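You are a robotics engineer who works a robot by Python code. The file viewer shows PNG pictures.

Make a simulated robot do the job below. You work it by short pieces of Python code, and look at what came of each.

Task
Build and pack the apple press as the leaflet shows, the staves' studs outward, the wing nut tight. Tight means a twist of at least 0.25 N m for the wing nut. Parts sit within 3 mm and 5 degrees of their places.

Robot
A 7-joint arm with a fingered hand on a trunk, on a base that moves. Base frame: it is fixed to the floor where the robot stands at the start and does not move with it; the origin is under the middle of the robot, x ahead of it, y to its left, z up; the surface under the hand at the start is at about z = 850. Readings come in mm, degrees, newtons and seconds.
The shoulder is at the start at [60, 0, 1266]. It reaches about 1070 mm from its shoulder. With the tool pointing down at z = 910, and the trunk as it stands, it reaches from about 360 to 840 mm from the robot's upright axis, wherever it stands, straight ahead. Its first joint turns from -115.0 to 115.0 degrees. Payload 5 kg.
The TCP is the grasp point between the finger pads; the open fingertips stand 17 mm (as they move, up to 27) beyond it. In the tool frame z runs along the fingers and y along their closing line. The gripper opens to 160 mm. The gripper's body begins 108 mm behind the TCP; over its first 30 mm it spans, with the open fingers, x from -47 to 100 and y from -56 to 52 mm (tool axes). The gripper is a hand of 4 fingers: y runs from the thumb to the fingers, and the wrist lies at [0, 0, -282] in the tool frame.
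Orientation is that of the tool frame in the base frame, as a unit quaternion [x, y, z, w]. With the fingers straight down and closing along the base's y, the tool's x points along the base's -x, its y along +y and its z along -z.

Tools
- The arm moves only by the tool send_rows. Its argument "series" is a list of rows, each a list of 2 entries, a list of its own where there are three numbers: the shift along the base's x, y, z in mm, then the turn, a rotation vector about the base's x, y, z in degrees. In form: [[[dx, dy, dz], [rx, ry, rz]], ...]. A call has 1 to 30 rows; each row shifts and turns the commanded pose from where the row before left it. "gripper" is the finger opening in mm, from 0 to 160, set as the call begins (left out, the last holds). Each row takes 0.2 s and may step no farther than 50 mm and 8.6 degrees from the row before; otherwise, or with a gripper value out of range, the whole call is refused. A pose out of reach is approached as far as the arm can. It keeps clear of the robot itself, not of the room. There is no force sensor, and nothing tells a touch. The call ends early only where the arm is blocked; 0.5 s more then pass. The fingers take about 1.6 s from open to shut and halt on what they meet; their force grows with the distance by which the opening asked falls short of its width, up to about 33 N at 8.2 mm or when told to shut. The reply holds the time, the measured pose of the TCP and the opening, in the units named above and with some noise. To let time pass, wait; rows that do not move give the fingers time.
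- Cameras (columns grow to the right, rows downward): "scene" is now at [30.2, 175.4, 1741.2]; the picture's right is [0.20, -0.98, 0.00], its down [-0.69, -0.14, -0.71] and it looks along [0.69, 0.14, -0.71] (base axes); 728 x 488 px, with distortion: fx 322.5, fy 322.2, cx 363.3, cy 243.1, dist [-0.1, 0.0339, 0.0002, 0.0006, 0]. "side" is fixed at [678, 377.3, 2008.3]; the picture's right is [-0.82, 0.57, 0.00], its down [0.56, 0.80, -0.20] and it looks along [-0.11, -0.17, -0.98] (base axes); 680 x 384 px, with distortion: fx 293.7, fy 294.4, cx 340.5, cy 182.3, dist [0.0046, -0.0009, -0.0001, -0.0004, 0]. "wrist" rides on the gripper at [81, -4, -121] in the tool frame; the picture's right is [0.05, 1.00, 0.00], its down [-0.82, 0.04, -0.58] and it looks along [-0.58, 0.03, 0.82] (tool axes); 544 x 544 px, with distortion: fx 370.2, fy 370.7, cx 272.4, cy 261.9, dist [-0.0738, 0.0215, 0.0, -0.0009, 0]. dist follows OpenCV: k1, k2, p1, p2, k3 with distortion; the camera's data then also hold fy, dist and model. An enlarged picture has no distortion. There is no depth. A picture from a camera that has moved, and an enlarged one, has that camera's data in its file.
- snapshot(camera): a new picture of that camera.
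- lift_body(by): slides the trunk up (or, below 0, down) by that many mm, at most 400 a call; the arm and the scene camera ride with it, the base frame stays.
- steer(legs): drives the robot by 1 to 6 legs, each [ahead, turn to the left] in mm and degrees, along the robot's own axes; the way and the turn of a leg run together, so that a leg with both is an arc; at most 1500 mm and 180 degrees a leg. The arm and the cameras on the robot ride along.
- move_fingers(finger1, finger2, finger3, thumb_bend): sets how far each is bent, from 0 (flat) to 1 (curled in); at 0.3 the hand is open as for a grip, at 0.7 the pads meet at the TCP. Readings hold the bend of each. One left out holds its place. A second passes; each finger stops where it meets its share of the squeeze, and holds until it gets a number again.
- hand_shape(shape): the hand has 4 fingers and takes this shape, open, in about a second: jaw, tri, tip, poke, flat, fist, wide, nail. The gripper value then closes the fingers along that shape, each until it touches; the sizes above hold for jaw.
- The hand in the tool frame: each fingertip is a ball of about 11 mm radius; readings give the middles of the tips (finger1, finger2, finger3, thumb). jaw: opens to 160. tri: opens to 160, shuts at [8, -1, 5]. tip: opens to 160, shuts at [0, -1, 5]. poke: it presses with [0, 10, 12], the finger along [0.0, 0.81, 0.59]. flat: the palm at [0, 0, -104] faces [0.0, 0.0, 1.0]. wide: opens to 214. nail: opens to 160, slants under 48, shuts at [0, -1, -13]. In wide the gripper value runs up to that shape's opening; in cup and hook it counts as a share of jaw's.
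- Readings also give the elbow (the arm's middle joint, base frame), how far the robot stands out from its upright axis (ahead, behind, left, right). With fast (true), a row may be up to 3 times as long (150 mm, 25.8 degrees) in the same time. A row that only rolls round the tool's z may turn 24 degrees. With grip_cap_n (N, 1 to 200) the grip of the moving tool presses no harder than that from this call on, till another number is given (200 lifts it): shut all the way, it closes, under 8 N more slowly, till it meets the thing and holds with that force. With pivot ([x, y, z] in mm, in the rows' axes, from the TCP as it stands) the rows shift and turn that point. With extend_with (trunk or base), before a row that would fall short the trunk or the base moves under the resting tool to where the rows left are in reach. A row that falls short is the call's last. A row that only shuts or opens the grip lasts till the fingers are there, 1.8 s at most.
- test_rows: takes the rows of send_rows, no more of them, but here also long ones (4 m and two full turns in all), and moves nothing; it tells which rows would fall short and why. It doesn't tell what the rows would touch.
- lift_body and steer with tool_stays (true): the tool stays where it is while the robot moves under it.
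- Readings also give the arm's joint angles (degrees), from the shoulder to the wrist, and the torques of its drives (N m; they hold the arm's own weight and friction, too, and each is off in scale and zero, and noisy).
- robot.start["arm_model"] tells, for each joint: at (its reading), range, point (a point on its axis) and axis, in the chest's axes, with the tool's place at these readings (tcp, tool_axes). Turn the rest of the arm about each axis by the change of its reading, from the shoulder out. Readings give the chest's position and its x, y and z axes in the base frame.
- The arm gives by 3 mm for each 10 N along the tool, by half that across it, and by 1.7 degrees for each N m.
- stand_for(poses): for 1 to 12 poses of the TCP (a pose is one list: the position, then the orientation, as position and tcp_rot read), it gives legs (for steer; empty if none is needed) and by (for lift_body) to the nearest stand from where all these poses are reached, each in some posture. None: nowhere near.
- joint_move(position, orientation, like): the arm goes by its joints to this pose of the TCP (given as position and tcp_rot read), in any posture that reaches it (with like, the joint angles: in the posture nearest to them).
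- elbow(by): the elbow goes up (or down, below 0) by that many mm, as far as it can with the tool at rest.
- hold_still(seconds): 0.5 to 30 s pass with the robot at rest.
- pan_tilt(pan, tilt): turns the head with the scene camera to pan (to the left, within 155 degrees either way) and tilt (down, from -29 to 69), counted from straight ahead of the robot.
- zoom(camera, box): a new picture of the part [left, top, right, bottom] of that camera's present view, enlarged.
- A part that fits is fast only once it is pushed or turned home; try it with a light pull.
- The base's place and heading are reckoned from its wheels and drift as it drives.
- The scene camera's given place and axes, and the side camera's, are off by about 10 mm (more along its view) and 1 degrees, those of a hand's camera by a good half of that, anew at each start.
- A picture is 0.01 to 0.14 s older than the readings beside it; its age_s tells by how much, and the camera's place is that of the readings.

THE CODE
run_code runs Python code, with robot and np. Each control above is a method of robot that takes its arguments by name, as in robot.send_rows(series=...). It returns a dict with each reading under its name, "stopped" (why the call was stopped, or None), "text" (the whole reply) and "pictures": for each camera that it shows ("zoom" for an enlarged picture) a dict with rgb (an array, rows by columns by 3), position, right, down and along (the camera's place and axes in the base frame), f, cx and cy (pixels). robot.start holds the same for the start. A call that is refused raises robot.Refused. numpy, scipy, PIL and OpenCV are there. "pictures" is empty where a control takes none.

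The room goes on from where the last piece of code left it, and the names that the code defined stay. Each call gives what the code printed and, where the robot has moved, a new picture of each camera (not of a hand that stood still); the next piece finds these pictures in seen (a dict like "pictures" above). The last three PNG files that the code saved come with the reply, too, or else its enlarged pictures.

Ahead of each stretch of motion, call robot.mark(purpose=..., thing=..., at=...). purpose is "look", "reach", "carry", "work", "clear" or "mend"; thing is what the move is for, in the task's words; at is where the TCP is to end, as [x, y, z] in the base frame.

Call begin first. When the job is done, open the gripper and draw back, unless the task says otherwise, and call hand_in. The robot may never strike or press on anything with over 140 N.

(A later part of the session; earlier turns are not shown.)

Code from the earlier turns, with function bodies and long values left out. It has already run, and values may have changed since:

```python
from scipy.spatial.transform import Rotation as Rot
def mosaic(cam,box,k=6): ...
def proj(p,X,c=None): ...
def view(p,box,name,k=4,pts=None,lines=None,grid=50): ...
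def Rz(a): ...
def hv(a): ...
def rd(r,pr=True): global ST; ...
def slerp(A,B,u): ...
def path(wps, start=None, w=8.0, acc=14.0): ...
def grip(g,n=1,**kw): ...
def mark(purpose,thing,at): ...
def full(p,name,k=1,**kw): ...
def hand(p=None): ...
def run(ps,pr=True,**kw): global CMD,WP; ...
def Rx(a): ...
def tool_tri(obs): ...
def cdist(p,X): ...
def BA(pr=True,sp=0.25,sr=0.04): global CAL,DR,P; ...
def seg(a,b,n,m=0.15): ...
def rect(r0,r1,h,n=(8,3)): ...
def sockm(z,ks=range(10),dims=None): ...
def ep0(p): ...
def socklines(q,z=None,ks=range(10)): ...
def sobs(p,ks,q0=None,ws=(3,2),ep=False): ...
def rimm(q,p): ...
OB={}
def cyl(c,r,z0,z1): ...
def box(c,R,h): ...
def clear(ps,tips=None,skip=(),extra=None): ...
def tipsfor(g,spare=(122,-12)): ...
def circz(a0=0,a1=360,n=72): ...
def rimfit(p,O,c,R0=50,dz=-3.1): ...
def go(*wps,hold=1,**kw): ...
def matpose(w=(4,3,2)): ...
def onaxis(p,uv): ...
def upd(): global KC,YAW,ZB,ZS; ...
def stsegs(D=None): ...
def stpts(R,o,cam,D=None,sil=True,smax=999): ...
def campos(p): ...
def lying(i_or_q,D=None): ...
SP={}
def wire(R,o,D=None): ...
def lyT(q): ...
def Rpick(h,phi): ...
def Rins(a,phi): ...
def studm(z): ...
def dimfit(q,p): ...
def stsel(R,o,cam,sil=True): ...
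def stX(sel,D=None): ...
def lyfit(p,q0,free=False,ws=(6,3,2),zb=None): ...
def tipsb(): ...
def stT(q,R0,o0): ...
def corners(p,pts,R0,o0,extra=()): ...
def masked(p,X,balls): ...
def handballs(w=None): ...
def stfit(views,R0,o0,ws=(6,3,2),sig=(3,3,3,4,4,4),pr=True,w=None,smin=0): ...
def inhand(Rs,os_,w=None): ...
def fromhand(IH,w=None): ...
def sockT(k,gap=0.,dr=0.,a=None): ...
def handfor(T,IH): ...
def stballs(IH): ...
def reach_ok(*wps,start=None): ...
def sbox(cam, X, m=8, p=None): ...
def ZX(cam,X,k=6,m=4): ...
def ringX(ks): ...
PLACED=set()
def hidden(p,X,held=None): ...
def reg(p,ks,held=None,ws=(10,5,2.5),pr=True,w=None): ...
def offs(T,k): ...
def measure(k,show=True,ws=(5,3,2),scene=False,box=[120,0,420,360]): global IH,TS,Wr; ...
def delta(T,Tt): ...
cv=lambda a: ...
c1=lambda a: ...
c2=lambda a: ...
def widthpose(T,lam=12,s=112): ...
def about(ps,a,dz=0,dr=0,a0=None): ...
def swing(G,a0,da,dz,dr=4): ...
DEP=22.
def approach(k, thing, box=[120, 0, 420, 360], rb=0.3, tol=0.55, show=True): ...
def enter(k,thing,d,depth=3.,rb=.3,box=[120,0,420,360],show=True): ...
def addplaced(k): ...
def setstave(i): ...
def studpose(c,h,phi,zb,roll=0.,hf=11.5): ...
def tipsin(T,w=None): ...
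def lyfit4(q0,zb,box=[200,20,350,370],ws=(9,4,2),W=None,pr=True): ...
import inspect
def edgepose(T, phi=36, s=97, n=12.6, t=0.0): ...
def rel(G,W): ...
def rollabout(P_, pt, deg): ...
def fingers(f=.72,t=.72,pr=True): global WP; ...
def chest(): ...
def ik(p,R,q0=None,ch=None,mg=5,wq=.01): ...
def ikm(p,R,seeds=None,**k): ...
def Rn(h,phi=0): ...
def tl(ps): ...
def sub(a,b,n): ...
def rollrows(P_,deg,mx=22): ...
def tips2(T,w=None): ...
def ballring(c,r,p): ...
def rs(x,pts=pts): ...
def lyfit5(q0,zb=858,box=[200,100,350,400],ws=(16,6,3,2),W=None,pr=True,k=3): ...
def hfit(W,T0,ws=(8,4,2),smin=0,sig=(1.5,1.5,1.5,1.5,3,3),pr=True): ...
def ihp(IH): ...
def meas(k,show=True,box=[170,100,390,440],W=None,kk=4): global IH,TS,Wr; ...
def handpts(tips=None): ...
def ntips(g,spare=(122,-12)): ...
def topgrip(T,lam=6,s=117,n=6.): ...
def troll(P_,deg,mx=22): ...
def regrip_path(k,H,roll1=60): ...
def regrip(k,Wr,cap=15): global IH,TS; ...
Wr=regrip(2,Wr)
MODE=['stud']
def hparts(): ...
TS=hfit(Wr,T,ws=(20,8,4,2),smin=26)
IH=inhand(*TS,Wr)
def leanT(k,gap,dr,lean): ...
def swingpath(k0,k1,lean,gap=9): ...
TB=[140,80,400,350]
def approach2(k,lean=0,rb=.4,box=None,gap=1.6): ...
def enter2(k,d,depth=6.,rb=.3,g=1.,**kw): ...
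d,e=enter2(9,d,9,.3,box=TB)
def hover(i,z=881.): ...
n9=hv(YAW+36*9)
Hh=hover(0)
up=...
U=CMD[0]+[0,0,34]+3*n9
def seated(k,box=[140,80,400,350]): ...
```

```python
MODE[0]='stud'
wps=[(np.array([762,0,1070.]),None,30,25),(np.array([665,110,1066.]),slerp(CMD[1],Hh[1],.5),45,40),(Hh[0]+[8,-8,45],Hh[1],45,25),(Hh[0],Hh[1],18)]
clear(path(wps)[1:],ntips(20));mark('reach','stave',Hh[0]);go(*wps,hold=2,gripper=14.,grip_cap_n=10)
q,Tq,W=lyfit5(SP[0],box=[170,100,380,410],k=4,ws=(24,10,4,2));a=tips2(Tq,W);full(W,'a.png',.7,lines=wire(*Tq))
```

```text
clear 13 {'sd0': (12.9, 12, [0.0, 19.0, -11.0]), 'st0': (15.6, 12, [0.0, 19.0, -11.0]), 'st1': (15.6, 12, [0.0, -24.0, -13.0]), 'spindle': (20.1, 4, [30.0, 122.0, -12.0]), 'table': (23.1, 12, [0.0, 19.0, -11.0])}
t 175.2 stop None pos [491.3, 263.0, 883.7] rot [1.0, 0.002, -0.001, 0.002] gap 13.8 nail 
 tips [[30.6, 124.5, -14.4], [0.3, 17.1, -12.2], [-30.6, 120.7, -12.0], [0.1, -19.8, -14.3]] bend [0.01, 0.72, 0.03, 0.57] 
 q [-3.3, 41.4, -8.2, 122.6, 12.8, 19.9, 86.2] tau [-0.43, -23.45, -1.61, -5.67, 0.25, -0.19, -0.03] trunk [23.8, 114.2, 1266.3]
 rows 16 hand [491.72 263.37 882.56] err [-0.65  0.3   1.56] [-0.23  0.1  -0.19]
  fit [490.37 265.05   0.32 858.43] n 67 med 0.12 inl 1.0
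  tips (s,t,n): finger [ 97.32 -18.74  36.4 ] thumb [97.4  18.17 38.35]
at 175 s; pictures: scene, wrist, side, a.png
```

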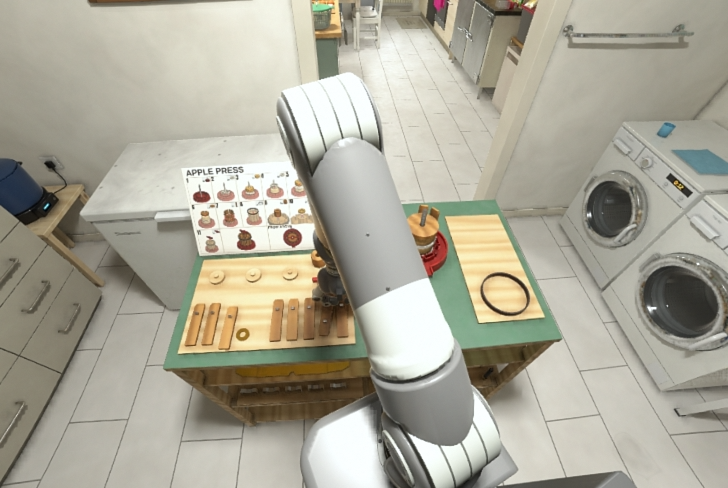

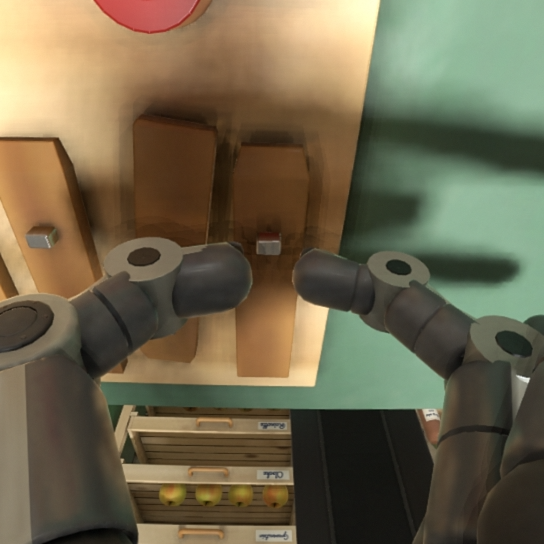

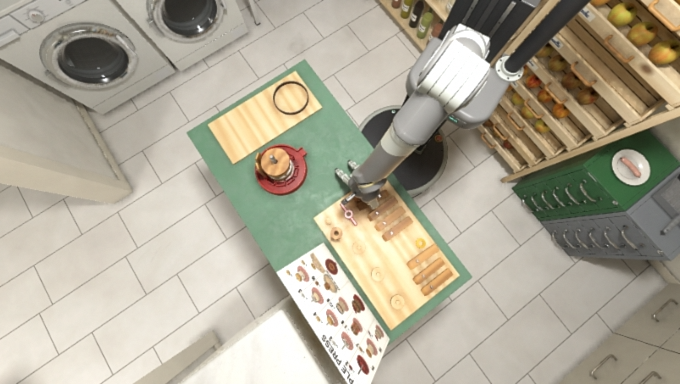

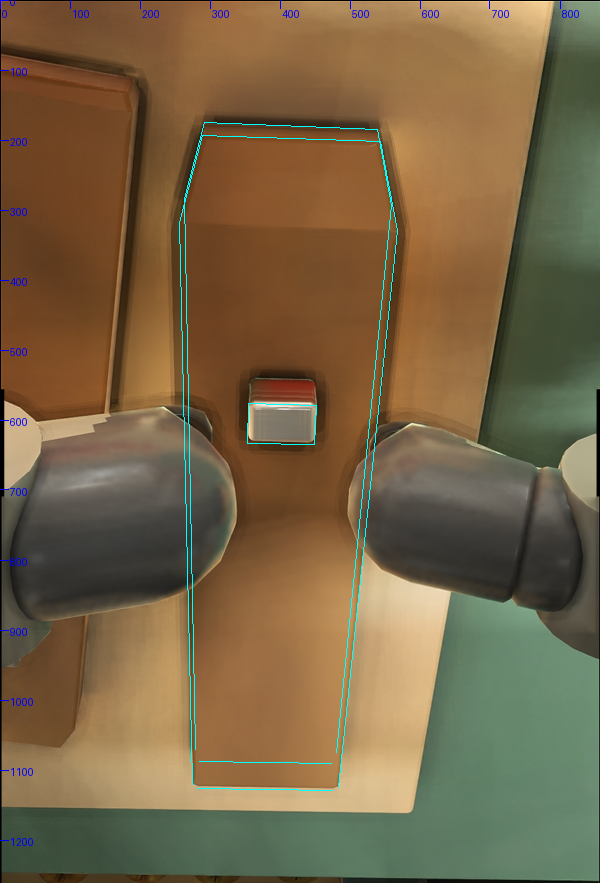

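```python
IHS=(np.diag([1,-1,-1.])@Rot.from_rotvec(np.radians([0,-4.2,0])).as_matrix(),None);IHS=(IHS[0],np.array([.2,-1.2,3.6])-IHS[0]@[96.5,0,9])
IHT=IH
def seq(k,kf,rollsg):
    E=handfor(sockT(k,15,10),IHS);S=(CMD[0]+[0,0,60],CMD[1]);ps=[S]+sub(S,E,7)+[handfor(sockT(k,-DEP),IHS)]
    if kf is None: return ps
    n=hv(YAW+36*k);G=topgrip(sockT(k,-DEP));U=G[0]+30*n+[0,0,70]
    ps+=sub(ps[-1],(U,G[1]@Rz(-rollsg*120)),4)+[(U,G[1]@Rz(-rollsg*a)) for a in(80,40,0)]+[G]
    da=((kf-k+5)%10-5)*36
    ps+=[about((G[0]+[0,0,30],G[1]),da*u) for u in(.33,.66,1)];return ps
for k,kf in((2,0),(3,0),(4,1),(6,7),(5,7),(4,7)):
    for sg in(1,-1): print(k,kf,sg,tl(seq(k,kf,sg)).split('\n')[0][:230])
```

```text
2 0 1 would fall short: row 9, 15, 16, 17, 18, 19, 20 (row 9: the arm would meet the robot's body; short by 26.0 mm and 0.0 degrees; another posture of the arm reaches the last pose; with extend_with the robot looks for a place from whi
2 0 -1 would fall short: row 9 (row 9: the arm would meet the robot's body; short by 26.0 mm and 0.0 degrees; another posture of the arm reaches the last pose; with extend_with the robot looks for a place from which the rows are in reach
3 0 1 would fall short: row 18, 19, 20 (row 18: joint 5, 7 at its end (1 is at the shoulder); short by 38.0 mm and 27.0 degrees; another posture of the arm reaches the last pose; with extend_with the robot looks for a place from which t
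3 0 -1 every row is in reach
4 1 1 would fall short: row 5, 6, 19, 20 (row 5: joint 4 at its end (1 is at the shoulder); short by 8.0 mm and 2.0 degrees; another posture of the arm reaches the last pose; with extend_with the robot looks for a place from which the r
4 1 -1 would fall short: row 5, 6 (row 5: joint 4 at its end (1 is at the shoulder); short by 8.0 mm and 2.0 degrees; another posture of the arm reaches the last pose; with extend_with the robot looks for a place from which the rows are 
6 7 1 every row is in reach
6 7 -1 every row is in reach
5 7 1 every row is in reach
5 7 -1 every row is in reach
4 7 1 would fall short: row 5, 6 (row 5: joint 4 at its end (1 is at the shoulder); short by 8.0 mm and 2.0 degrees; another posture of the arm reaches the last pose; with extend_with the robot looks for a place from which the rows are 
4 7 -1 would fall short: row 5, 6, 20 (row 5: joint 4 at its end (1 is at the shoulder); short by 8.0 mm and 2.0 degrees; another posture of the arm reaches the last pose; with extend_with the robot looks for a place from which the rows
at 175 s; pictures: scene, wrist, side
```

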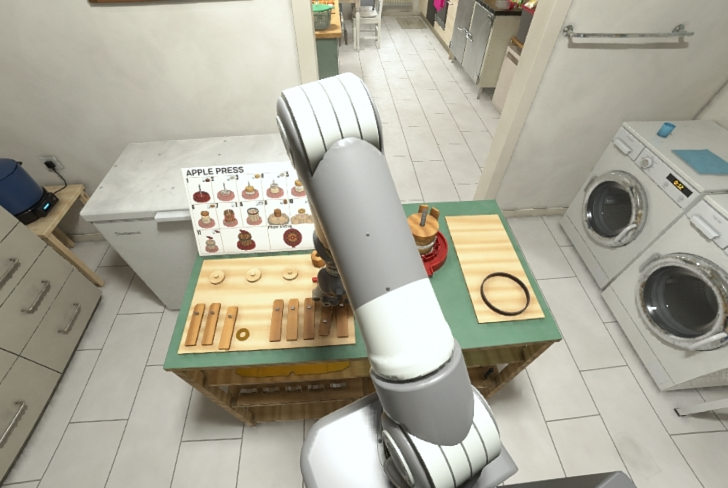

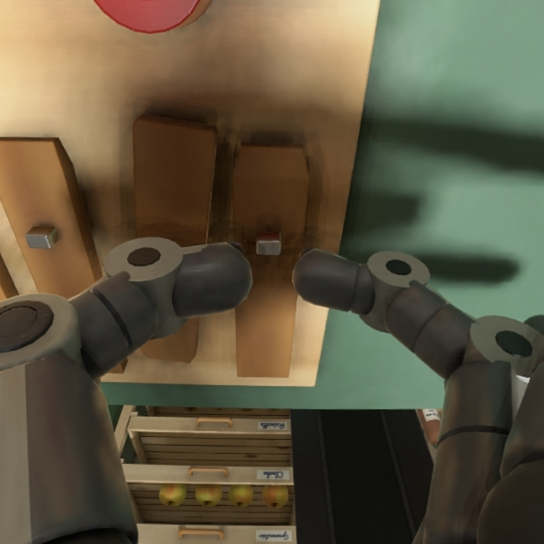

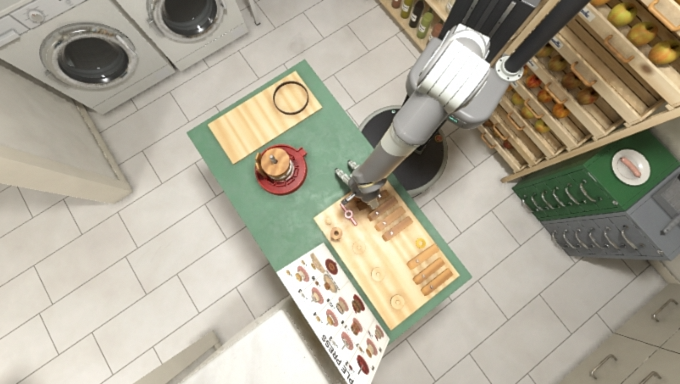

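```python
def descend(i,Tq,W,zt=.3):
    R=Rn(np.degrees(np.arctan2(Tq[0][1,0],Tq[0][0,0])));G=Tq[1]+Tq[0]@[96.5,0,9]-R@[.2,-1.2,zt]
    tg=CMD[0]+G-hand(W)[0];mark('reach','stave',tg);go((tg+[0,0,6],R,6,3),(tg,R,4),hold=1,pr=False)
    q,Tq,W=lyfit5(np.r_[(Tq[1]+Tq[0]@[96,0,0])[:2],np.degrees(np.arctan2(Tq[0][1,0],Tq[0][0,0]))],Tq[1][2],box=[170,100,380,410],k=4);SP[i]=q[:3]
    I=inhand(*Tq,W);ihp(I);print(ST['joint torques']);return q,Tq,W,I
def pinchlift(i,Tq,W,I,zt=.3):
    global IH,TS
    off=I[1]+I[0]@[96.5,0,9]-[.2,-1.2,zt];off[1]*=.5;p0,R0=CMD;p0=p0+R0@np.clip(off,-2,2);mark('carry','stave',p0+[0,0,22])
    run([(p0-[0,0,z],R0) for z in(0,.05,.1,.15)]+[(p0+[0,0,z],R0) for z in(2,7,15,22,22.05)],gripper=0.,grip_cap_n=10,pr=False);print('gap',ST['finger_gap'],ST['fingertips'][1],ST['fingertips'][3])
    W=mosaic('wrist',[170,100,380,410],4);TS=hfit(W,fromhand(IHS,W),ws=(30,14,6,3,2),sig=(3,3,4,3,6,6));IH=inhand(*TS,W);ihp(IH);print('foot z',TS[1][2].round(1));full(W,'a.png',.7,lines=wire(*TS))
    OB.pop('st%d'%i,None);OB.pop('sd%d'%i,None)
q,Tq,W,I=descend(0,Tq,W)
if np.abs(I[1]+I[0]@[96.5,0,9]-[.2,-1.2,.3]).max()<2.2: pinchlift(0,Tq,W,I)
else: full(W,'a.png',.7,lines=wire(*Tq))
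```

```text
fit [489.85 265.48   0.33 858.15] n 69 med 0.19 inl 0.93
  in hand: stud base [-0.95 -0.06  0.3 ] rot [ 0.21 -0.16  0.08]
[-0.37, -22.76, -1.34, -5.77, 0.27, -0.21, -0.01]
gap 1.3 [-0.2, 10.1, -11.5] [0.1, -14.9, -13.6]
  fit [ 0.23  0.51  0.75 -0.18 -2.4  -0.16] n 87 med 0.1 inl 0.91
  in hand: stud base [ 0.5  -1.7   2.83] rot [-0.17 -6.6  -0.16]
foot z 868.2
at 178 s; pictures: scene, wrist, side, a.png
```

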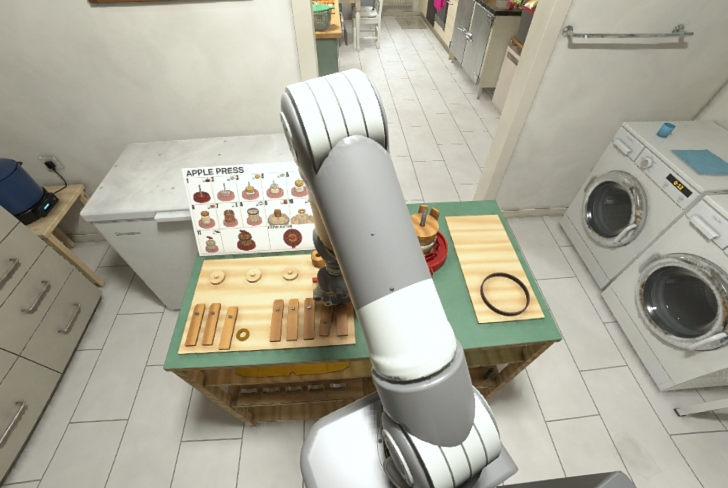

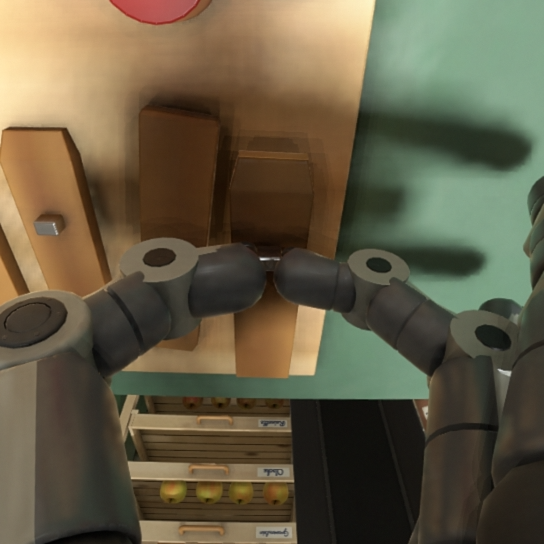

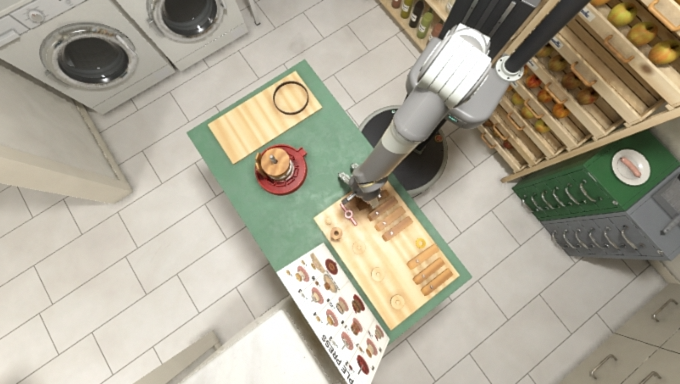

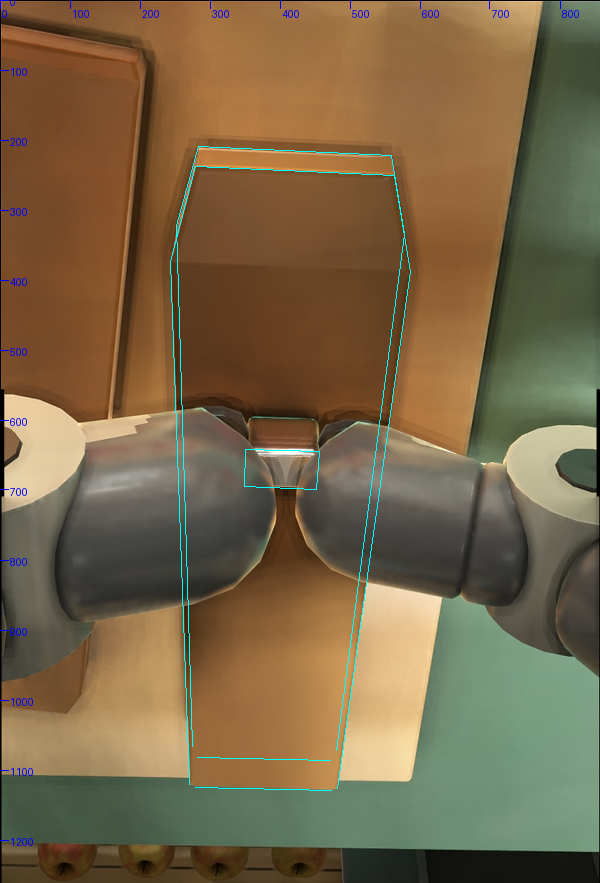

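```python
def carrypath(k,mid=None,f1=.25,f2=.8):
    A=handfor(sockT(k,26,22),IH);B=handfor(sockT(k,8,1.5),IH);n=hv(YAW+36*k);d=A[0]-CMD[0]
    m=A[0]+n*45+[0,0,8] if mid is None else np.array(mid,float)
    return [(CMD[0]+d*[.08,.08,0]+[0,0,70],slerp(CMD[1],A[1],f1),22,30),(m,slerp(CMD[1],A[1],f2),36,40),(A[0],A[1],28,15),(B[0],B[1],12)]
def chk(wps,tips=None,extra=True):
    ps=path(wps);clear(ps[1:],tips or [[30,95,4],ST['fingertips'][1],[-30,95,4],ST['fingertips'][3]],extra=stballs(IH) if extra else None)
    if extra: print([round(float((p+R@IH[1])[2])) for p,R in ps])
    return reach_ok(*wps)
wps=carrypath(3);print(chk(wps))
```

```text
clear 15 {'sockets': (7.0, 14, [-90.0, -2.0, 18.0]), 'stack': (7.6, 14, [-90.0, -2.0, 18.0]), 'tray': (14.5, 14, [-90.0, -2.0, 18.0]), 'table': (18.2, 0, [-90.0, -12.0, 18.0])}
[869, 876, 887, 898, 904, 906, 908, 911, 915, 920, 923, 923, 920, 915, 907, 900]
True
at 178 s; pictures: scene, wrist, side
```

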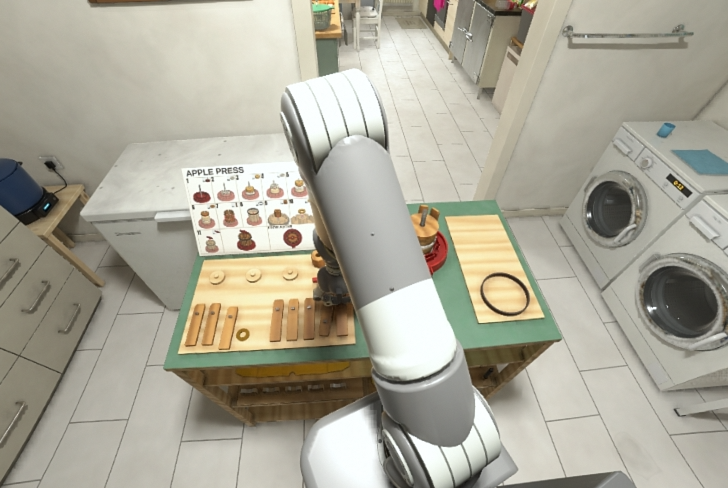

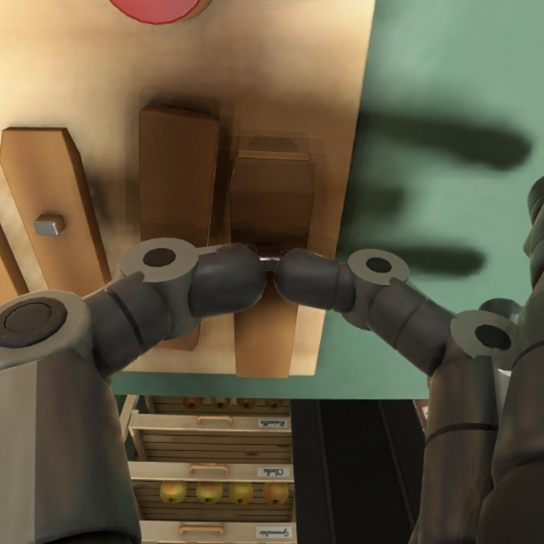

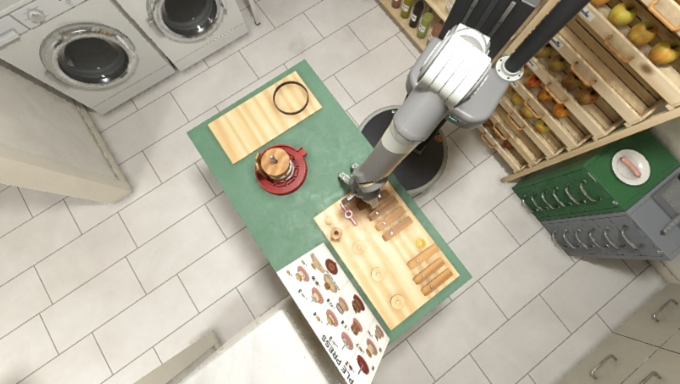

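```python
mark('carry','stave',wps[-1][0]);go(*wps,hold=2);d,e=meas(3)
if abs(d[0]-8)<5 and abs(d[1])<6 and abs(d[2])<7: d,e=approach2(3,0,.3)
```

```text
t 182.9 stop None pos [655.0, 50.5, 998.3] rot [0.678, -0.31, 0.607, 0.275] gap 1.1 nail 
 tips [[29.6, 95.4, 3.7], [0.0, 10.4, -11.8], [-30.9, 95.7, 3.5], [-0.4, -14.9, -13.2]] bend [0.27, 0.74, 0.26, 0.6] 
 q [-48.1, 87.0, -52.2, 117.2, 108.9, -32.8, 103.4] tau [-1.65, -20.64, -13.2, 1.83, 0.14, -1.79, -0.02] trunk [23.5, 114.1, 1266.3]
 rows 18 hand [655.87  50.36 997.48] err [2.87 0.31 0.7 ] [ 0.17 -0.26 -0.  ]
  fit [ 0.5   0.01 -1.26  0.01] n 134 med 0.3 inl 0.96
  fit [-0.28  0.14 -0.4  -1.12  0.37  0.12] n 89 med 0.11 inl 0.9
  in hand: stud base [ 0.25 -1.78  3.25] rot [-1.29 -6.23 -0.11]
  foot: gap 9.64 tang 2.33 rad 0.33 | twist -1.13 lean(r) -0.33 lean(t) -0.19
  fit [-0.69 -0.1  -0.5  -0.09] n 128 med 0.31 inl 0.91
  fit [ 0.01  0.01 -0.   -0.09  0.04 -0.  ] n 87 med 0.1 inl 0.93
  in hand: stud base [ 0.26 -1.79  3.25] rot [-1.38 -6.19 -0.12]
  foot: gap 1.81 tang -0.96 rad -0.45 | twist 0.09 lean(r) -0.11 lean(t) 0.09
at 184 s; pictures: scene, wrist, side, a.png, b.png
```

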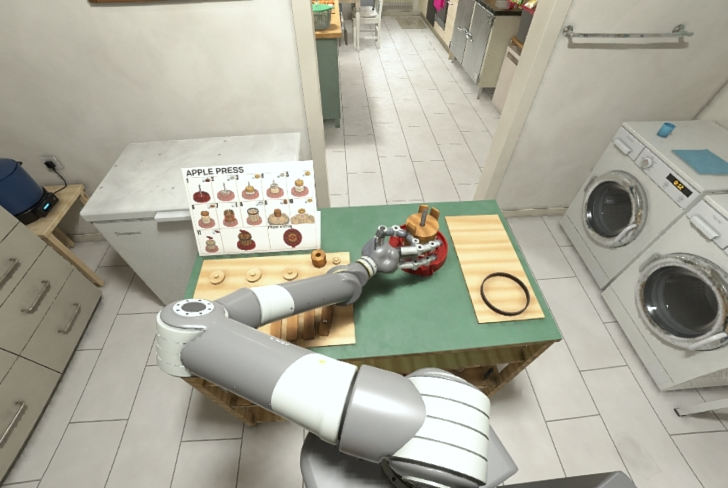

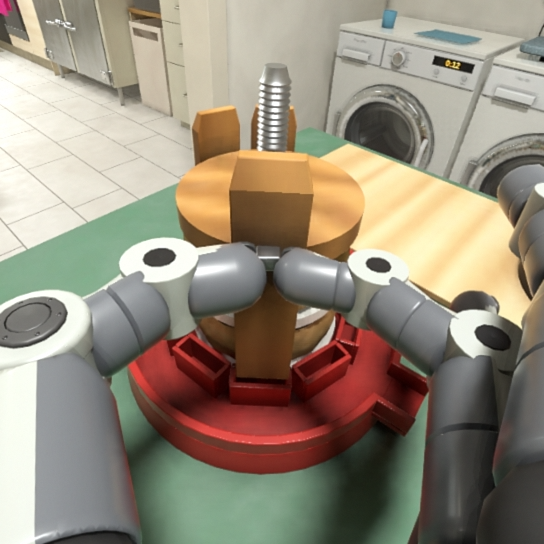

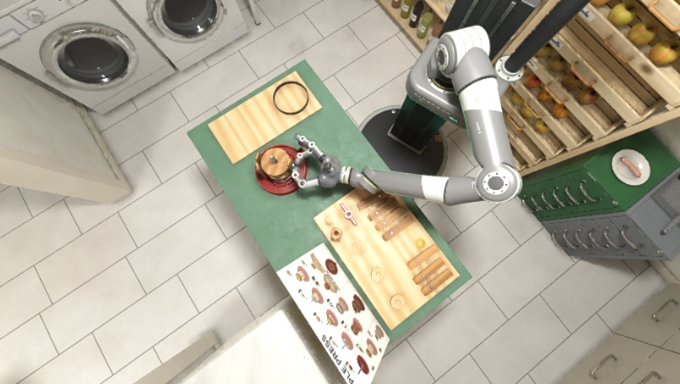

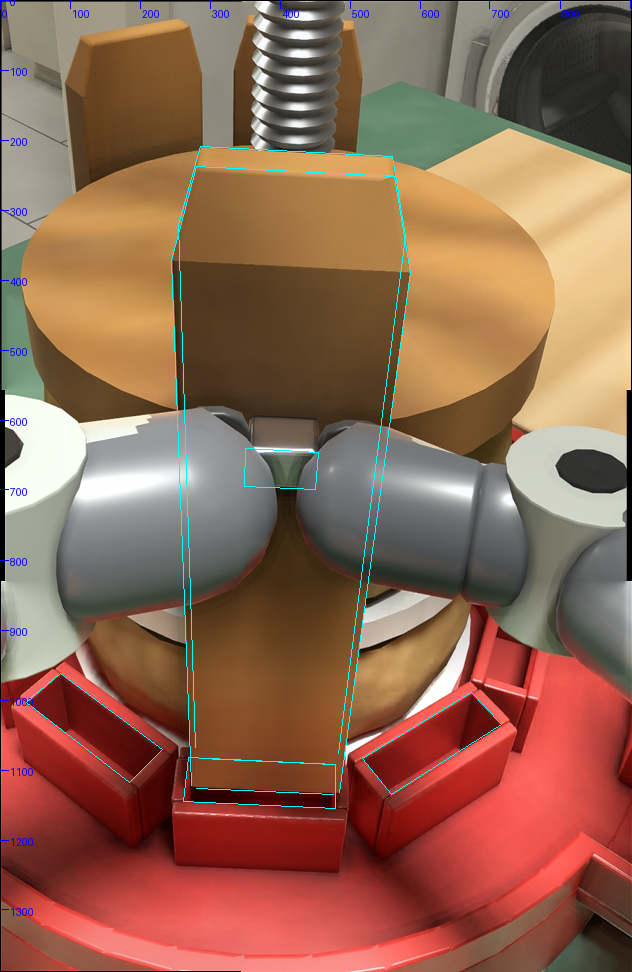

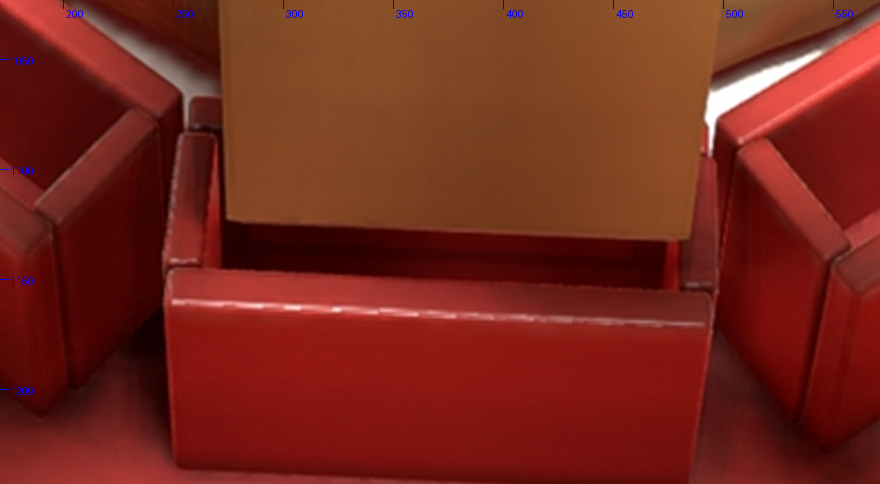

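```python
print(ST['elbow'])
d,e=enter2(3,d,6,.3)
def seat(k,d,left=1.):
    tg=CMD[0]+sockT(k)[0]@[-(DEP-left+d[0]),-.5*d[1],.5*(.5-d[2])];mark('work','stave',tg);go((tg,None,7),hold=1,pr=False);return meas(k,show=False)
if d[0]<-3.5: d,e=seat(3,d)
def regrip_path(k,H,sg=1,roll1=50):
    n=hv(YAW+36*k);G=topgrip(sockT(k,-DEP));U=G[0]+30*n+[0,0,46 if sg>0 else 80];R1=G[1]@Rz(-sg*(180-roll1))
    ps=path([(H[0]+16*n+[0,0,1],H[1],12,10),(H[0]+36*n+[0,0,36 if sg>0 else 55],slerp(H[1],R1,.5),20,20),(U,R1,20)],start=H)
    ps+=troll(ps[-1],sg*(180-roll1));ps+=path([(G[0]+[0,0,32]+2*n,G[1],22,12),(G[0]+[0,0,8],G[1],10)],start=ps[-1]);return ps,G
addplaced(3);ps,G=regrip_path(3,CMD,-1);clear(ps,ntips(42));print(tl(ps[:30]))
```

```text
[238.3, 489.7, 1244.3]
 gap reading 1.1 err [ 2.01 -0.91  1.53]
  fit [ 0.15  0.01 -0.91  0.09] n 111 med 0.28 inl 0.98
  fit [-0.02  0.    0.02 -0.04  0.2   0.01] n 71 med 0.14 inl 0.92
  in hand: stud base [ 0.23 -1.79  3.23] rot [-1.42 -5.99 -0.11]
  foot: gap -5.75 tang -0.36 rad 0.73 | twist -0.01 lean(r) -0.14 lean(t) 0.15
  fit [-0.22  1.14 -0.6  -0.07] n 76 med 0.23 inl 0.97
  fit [ 0.01 -0.    0.03 -0.07  0.13 -0.  ] n 64 med 0.14 inl 0.89
  in hand: stud base [ 0.23 -1.78  3.2 ] rot [-1.49 -5.86 -0.12]
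  foot: gap -21.47 tang -0.50 rad 0.98 | twist -0.07 lean(r) -0.41 lean(t) 0.14
clear 28 {'pl3': (5.7, 26, [0.0, 30.0, -11.0]), 'stack': (13.1, 27, [0.0, -34.0, -13.0]), 'ps3': (22.1, 0, [0.0, -34.0, -13.0])}
every row is in reach
fingertips at the last pose, as now bent (base frame): [[715.0, 130.0, 981.0], [669.0, 52.0, 997.0], [754.0, 85.0, 987.0], [650.0, 36.0, 997.0]]
at 186 s; pictures: scene, wrist, side, a.png
```

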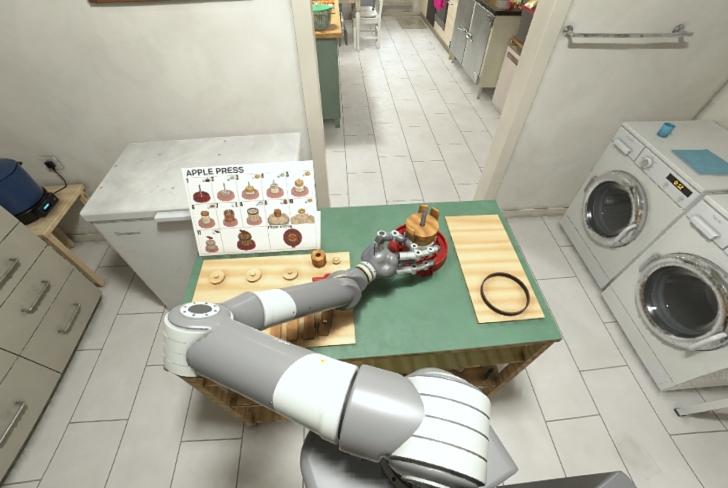

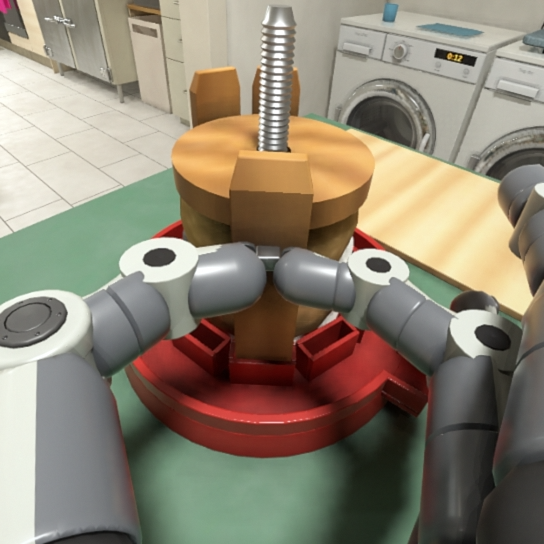

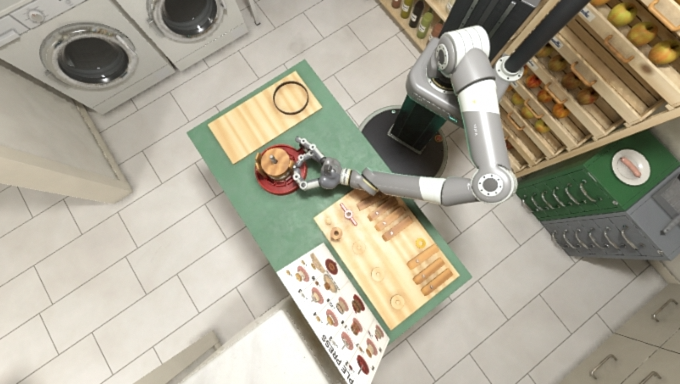

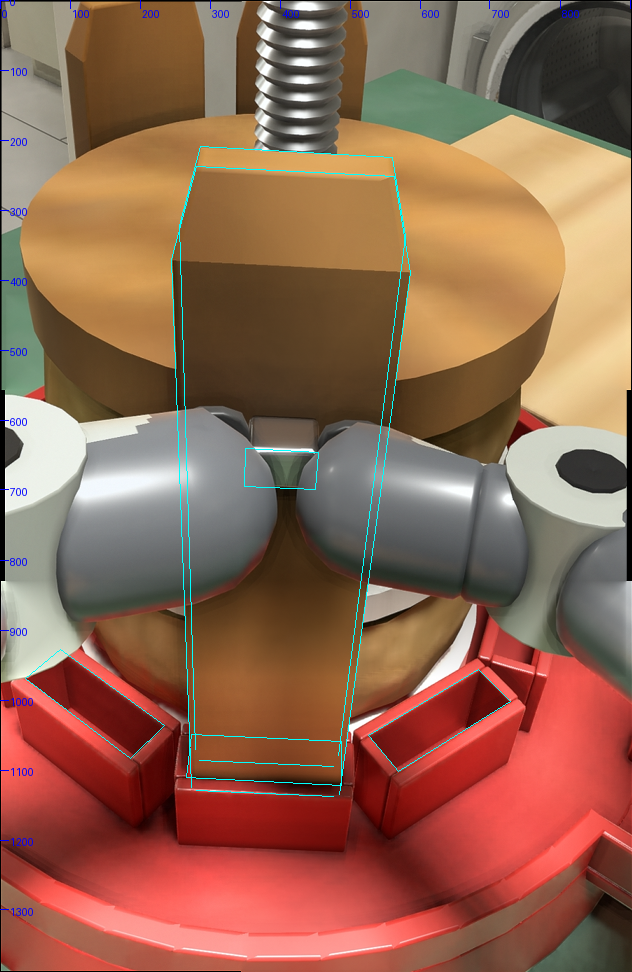

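```python
def doregrip(k,ps,G):
    global Wr,IH,TS
    H=CMD;mark('reach','stave',G[0]);run([(H[0]+[0,0,.05],H[1]),(H[0]+hv(YAW+36*k)*.5,H[1])]+ps+[ps[-1]],gripper=42.)
    MODE[0]='top';ks=[(k+j)%10 for j in(-1,0,1)]
    W=mosaic('wrist',[150,80,390,340],3);Wr=reg(W,ks,sockT(k,-DEP));T=hfit(Wr,sockT(k,-DEP),ws=(16,8,4,2),smin=26);d,e=offs(T,k);a=tips2(T,Wr)
    if abs(d[0]+DEP)>3.5 or np.abs(e).max()>3.5: full(Wr,'a.png',.8,lines=wire(*T));return False
    G=topgrip(T,n=6.5);B=(CMD[0]+G[0]-hand(Wr)[0],topgrip(sockT(k))[1]);go((B[0],B[1],6),hold=0,pr=False)
    grip(18,1,grip_cap_n=15,pr=False);print(ST['finger_gap'],ST['fingertips'])
    W=mosaic('wrist',[150,80,390,360],4);Wr=reg(W,ks,T);TS=hfit(Wr,T,ws=(28,12,5,2),smin=26);offs(TS,k);tips2(TS,Wr);IH=inhand(*TS,Wr)
    full(Wr,'a.png',.7,lines=wire(*TS));PLACED.discard(k);OB.pop('pl%d'%k);OB.pop('ps%d'%k);return True
if doregrip(3,ps,G):
    wps=swingpath(3,0,4);print(chk(wps))
```

```text
t 193.8 stop None pos [661.4, 46.2, 985.1] rot [0.416, 0.908, -0.005, 0.055] gap 40.9 nail 
 tips [[30.0, 125.0, -15.4], [-0.5, 32.2, -10.8], [-30.4, 124.4, -14.8], [0.0, -33.1, -13.6]] bend [0.01, 0.64, 0.02, 0.5] 
 q [38.2, 40.0, 11.7, 100.5, -27.5, 41.0, -46.1] tau [-0.47, -27.27, 1.1, -10.1, 0.1, -0.39, 0.08] trunk [23.7, 113.4, 1266.5]
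 rows 31 hand [662.11  46.13 985.04] err [0.91 0.37 1.46] [-0.08  0.16 -0.16]
  fit [ 0.44  0.9  -0.12  0.07] n 112 med 0.31 inl 0.79
  fit [ 0.82 -0.05  1.35 -1.51  0.06  0.14] n 70 med 0.24 inl 0.84
  foot: gap -21.19 tang -0.49 rad 1.45 | twist -1.51 lean(r) -0.06 lean(t) 0.14
  tips (s,t,n): finger [125.92  33.74   4.74] thumb [126.09 -31.61   3.3 ]
24.6 [[30.2, 108.1, -2.1], [0.3, 21.3, -12.3], [-30.6, 113.3, -6.0], [-0.3, -26.1, -15.1]]
  fit [-0.21  0.26  0.01 -0.01] n 105 med 0.39 inl 0.74
  fit [ 0.45 -1.   -0.55  1.65  0.38 -1.16] n 62 med 0.22 inl 0.89
  foot: gap -20.77 tang 0.67 rad 1.55 | twist 0.13 lean(r) -0.43 lean(t) -1.02
  tips (s,t,n): finger [118.07  23.19   6.45] thumb [119.86 -24.25   6.8 ]
clear 17 {'sockets': (-1.4, 0, [10.0, -15.0, 100.0]), 'tray': (6.1, 0, [10.0, -15.0, 100.0]), 'stack': (6.8, 15, [10.0, -4.0, 100.0]), 'pl9': (7.2, 16, [0.0, 21.0, -12.0]), 'ps9': (22.8, 16, [5.0, 7.0, 47.0])}
[880, 892, 899, 901, 904, 906, 906, 906, 906, 906, 906, 906, 906, 906, 904, 903, 902, 902]
True
at 196 s; pictures: scene, wrist, side, a.png
```

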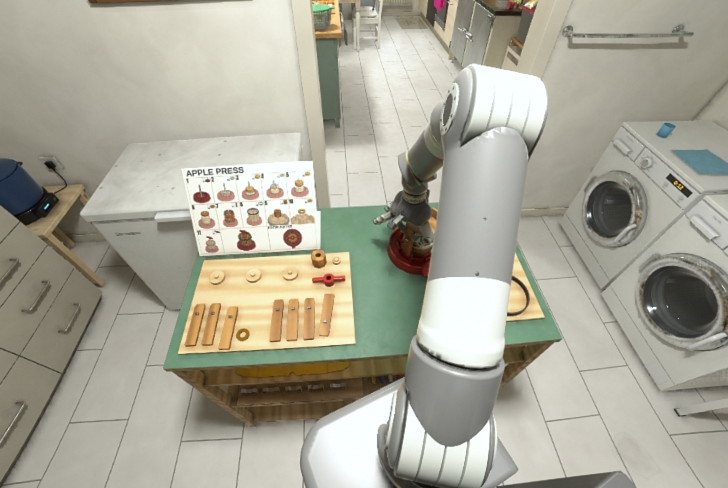

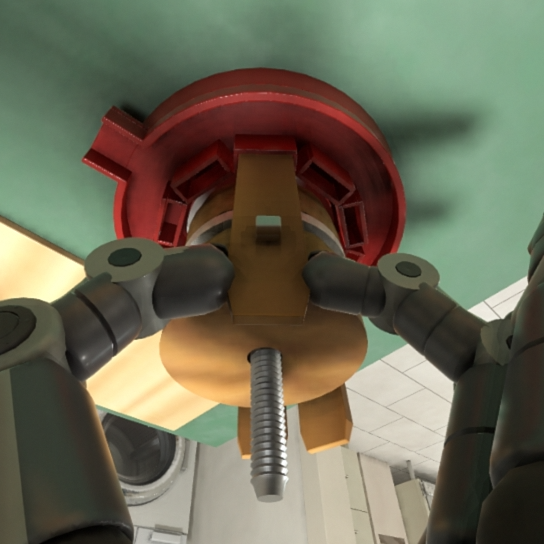

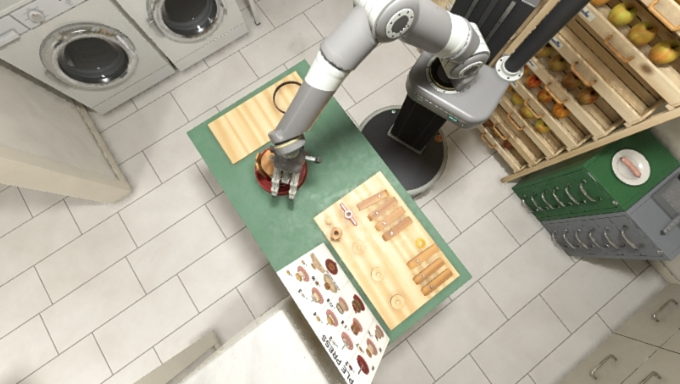

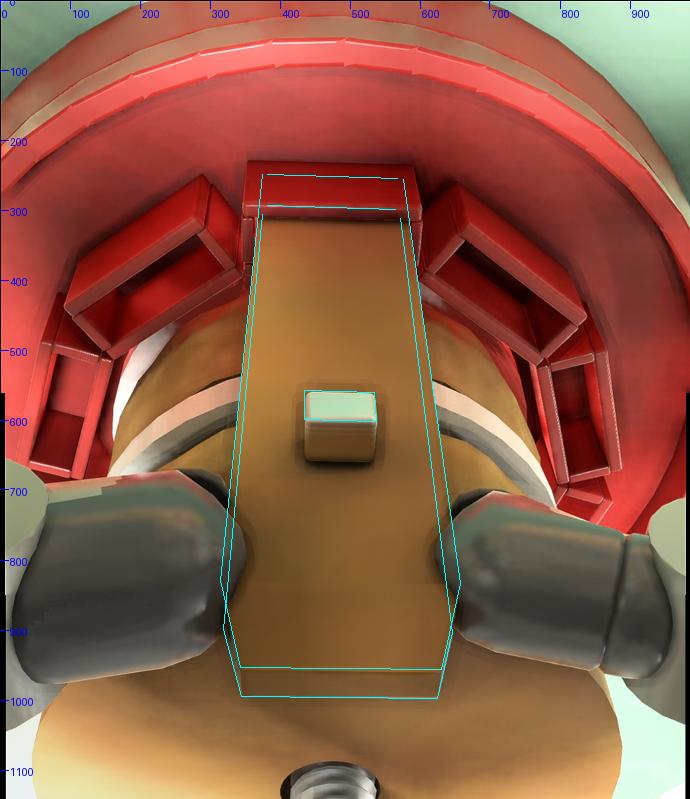

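```python
mark('carry','stave',wps[-1][0]);go(*wps,hold=2,pr=False);d,e=meas(0,box=TB)
if abs(d[0]-9)<5 and abs(d[1])<6 and abs(d[2])<7: d,e=approach2(0,4,.5,TB)
```

```text
fit [-0.06  0.59  0.19 -0.11] n 88 med 0.4 inl 0.69
  fit [-0.56  0.29  0.09 -0.28 -0.08  1.06] n 93 med 0.22 inl 0.97
  in hand: stud base [ 4.98 -2.07  8.93] rot [-119.15    2.6  -132.85]
  foot: gap 10.46 tang 0.04 rad 0.50 | twist -0.34 lean(r) 3.93 lean(t) 0.90
  fit [-2.32  1.03 -0.81 -0.64] n 93 med 0.46 inl 0.81
  fit [-0.03 -0.01 -0.01  0.04  0.09 -0.  ] n 95 med 0.23 inl 0.93
  in hand: stud base [ 4.98 -2.08  8.96] rot [-119.02    2.55 -132.93]
  foot: gap 2.07 tang -0.02 rad 3.26 | twist 0.72 lean(r) 3.73 lean(t) 0.13
at 201 s; pictures: scene, wrist, side, a.png, b.png
```

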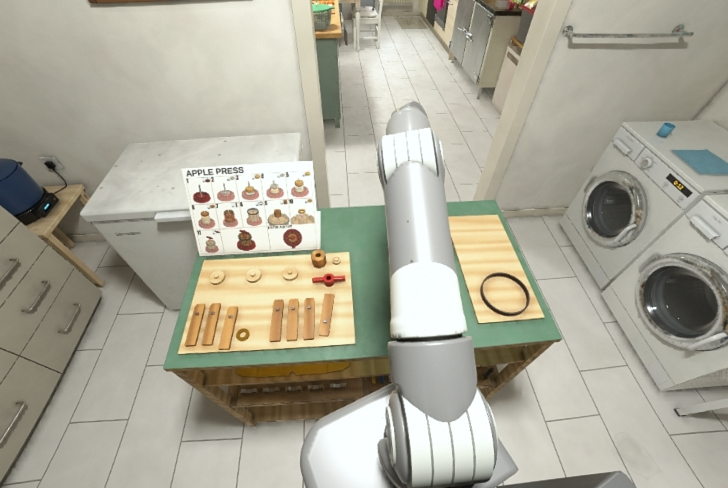

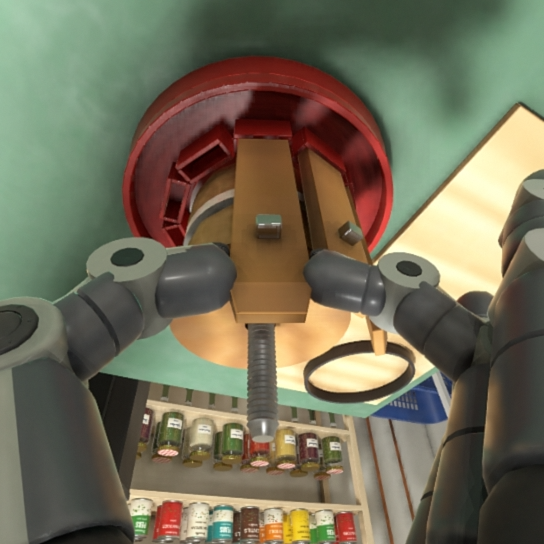

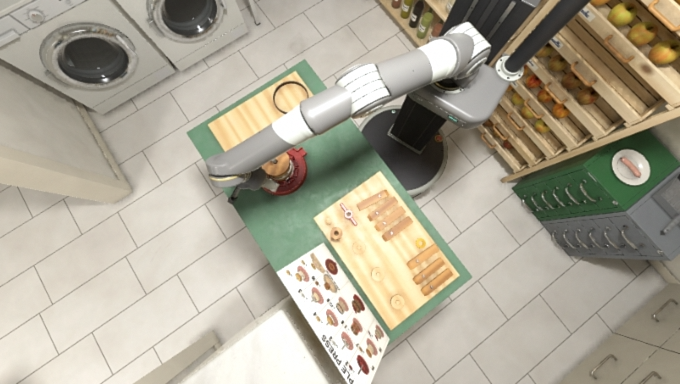

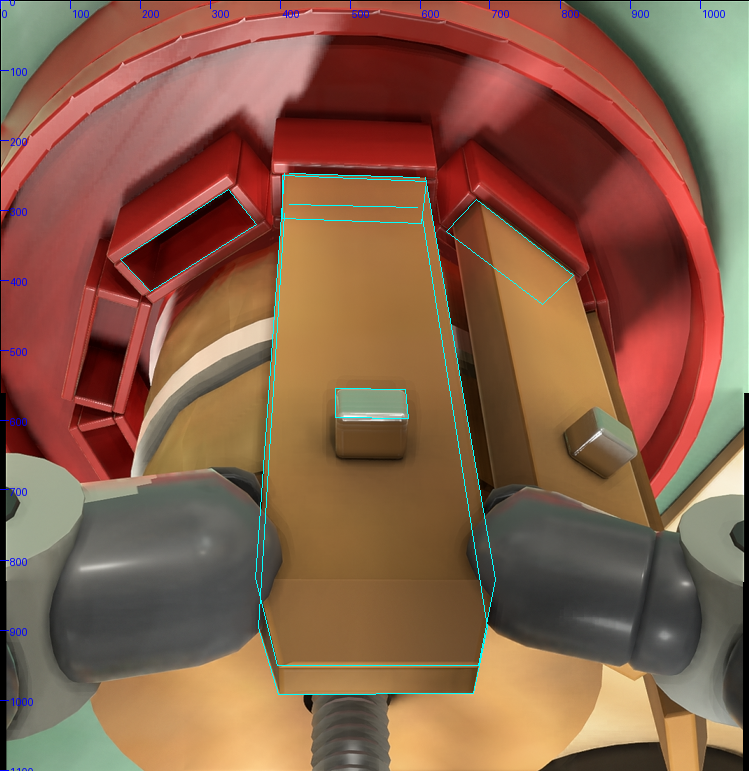

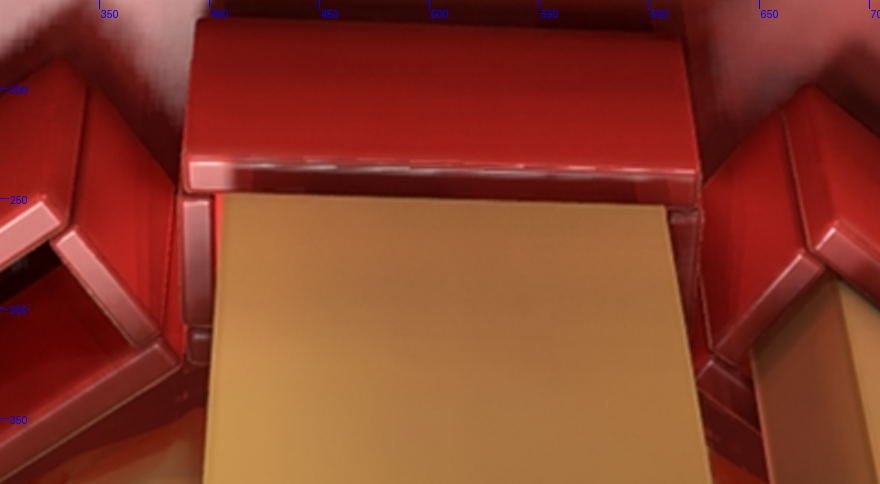

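```python
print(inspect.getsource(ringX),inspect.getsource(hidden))
tg=CMD[0]+sockT(0)[0]@[0,0.2,-2.5];mark('carry','stave',tg);go((tg,None,3),hold=1,pr=False)
def crop(k):
    u=proj(Wr,sockT(k)[1]+sockT(k)[0]@[0,0,7]);view(Wr,[int(u[0]-200),max(0,int(u[1]-110)),int(u[0]+200),int(u[1]+110)],'b.png',2.2,grid=50)
d,e=meas(0,box=TB);crop(0)
```

```text
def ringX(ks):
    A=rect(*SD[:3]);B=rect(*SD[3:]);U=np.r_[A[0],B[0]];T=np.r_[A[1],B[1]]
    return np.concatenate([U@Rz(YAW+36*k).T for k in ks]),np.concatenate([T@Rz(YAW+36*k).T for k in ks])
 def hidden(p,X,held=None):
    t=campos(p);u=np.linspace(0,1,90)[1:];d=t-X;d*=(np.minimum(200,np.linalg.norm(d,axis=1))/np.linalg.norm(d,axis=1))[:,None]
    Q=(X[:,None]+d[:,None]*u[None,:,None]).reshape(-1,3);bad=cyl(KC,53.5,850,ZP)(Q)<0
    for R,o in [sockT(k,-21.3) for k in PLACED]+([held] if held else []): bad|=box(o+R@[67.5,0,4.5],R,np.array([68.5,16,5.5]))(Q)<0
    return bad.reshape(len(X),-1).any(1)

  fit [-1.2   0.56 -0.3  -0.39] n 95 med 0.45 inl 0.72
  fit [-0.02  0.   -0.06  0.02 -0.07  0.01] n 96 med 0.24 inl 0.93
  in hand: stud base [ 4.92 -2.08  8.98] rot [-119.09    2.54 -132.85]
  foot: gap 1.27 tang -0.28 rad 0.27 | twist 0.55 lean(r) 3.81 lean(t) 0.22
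at 202 s; pictures: scene, wrist, side, a.png, b.png
```

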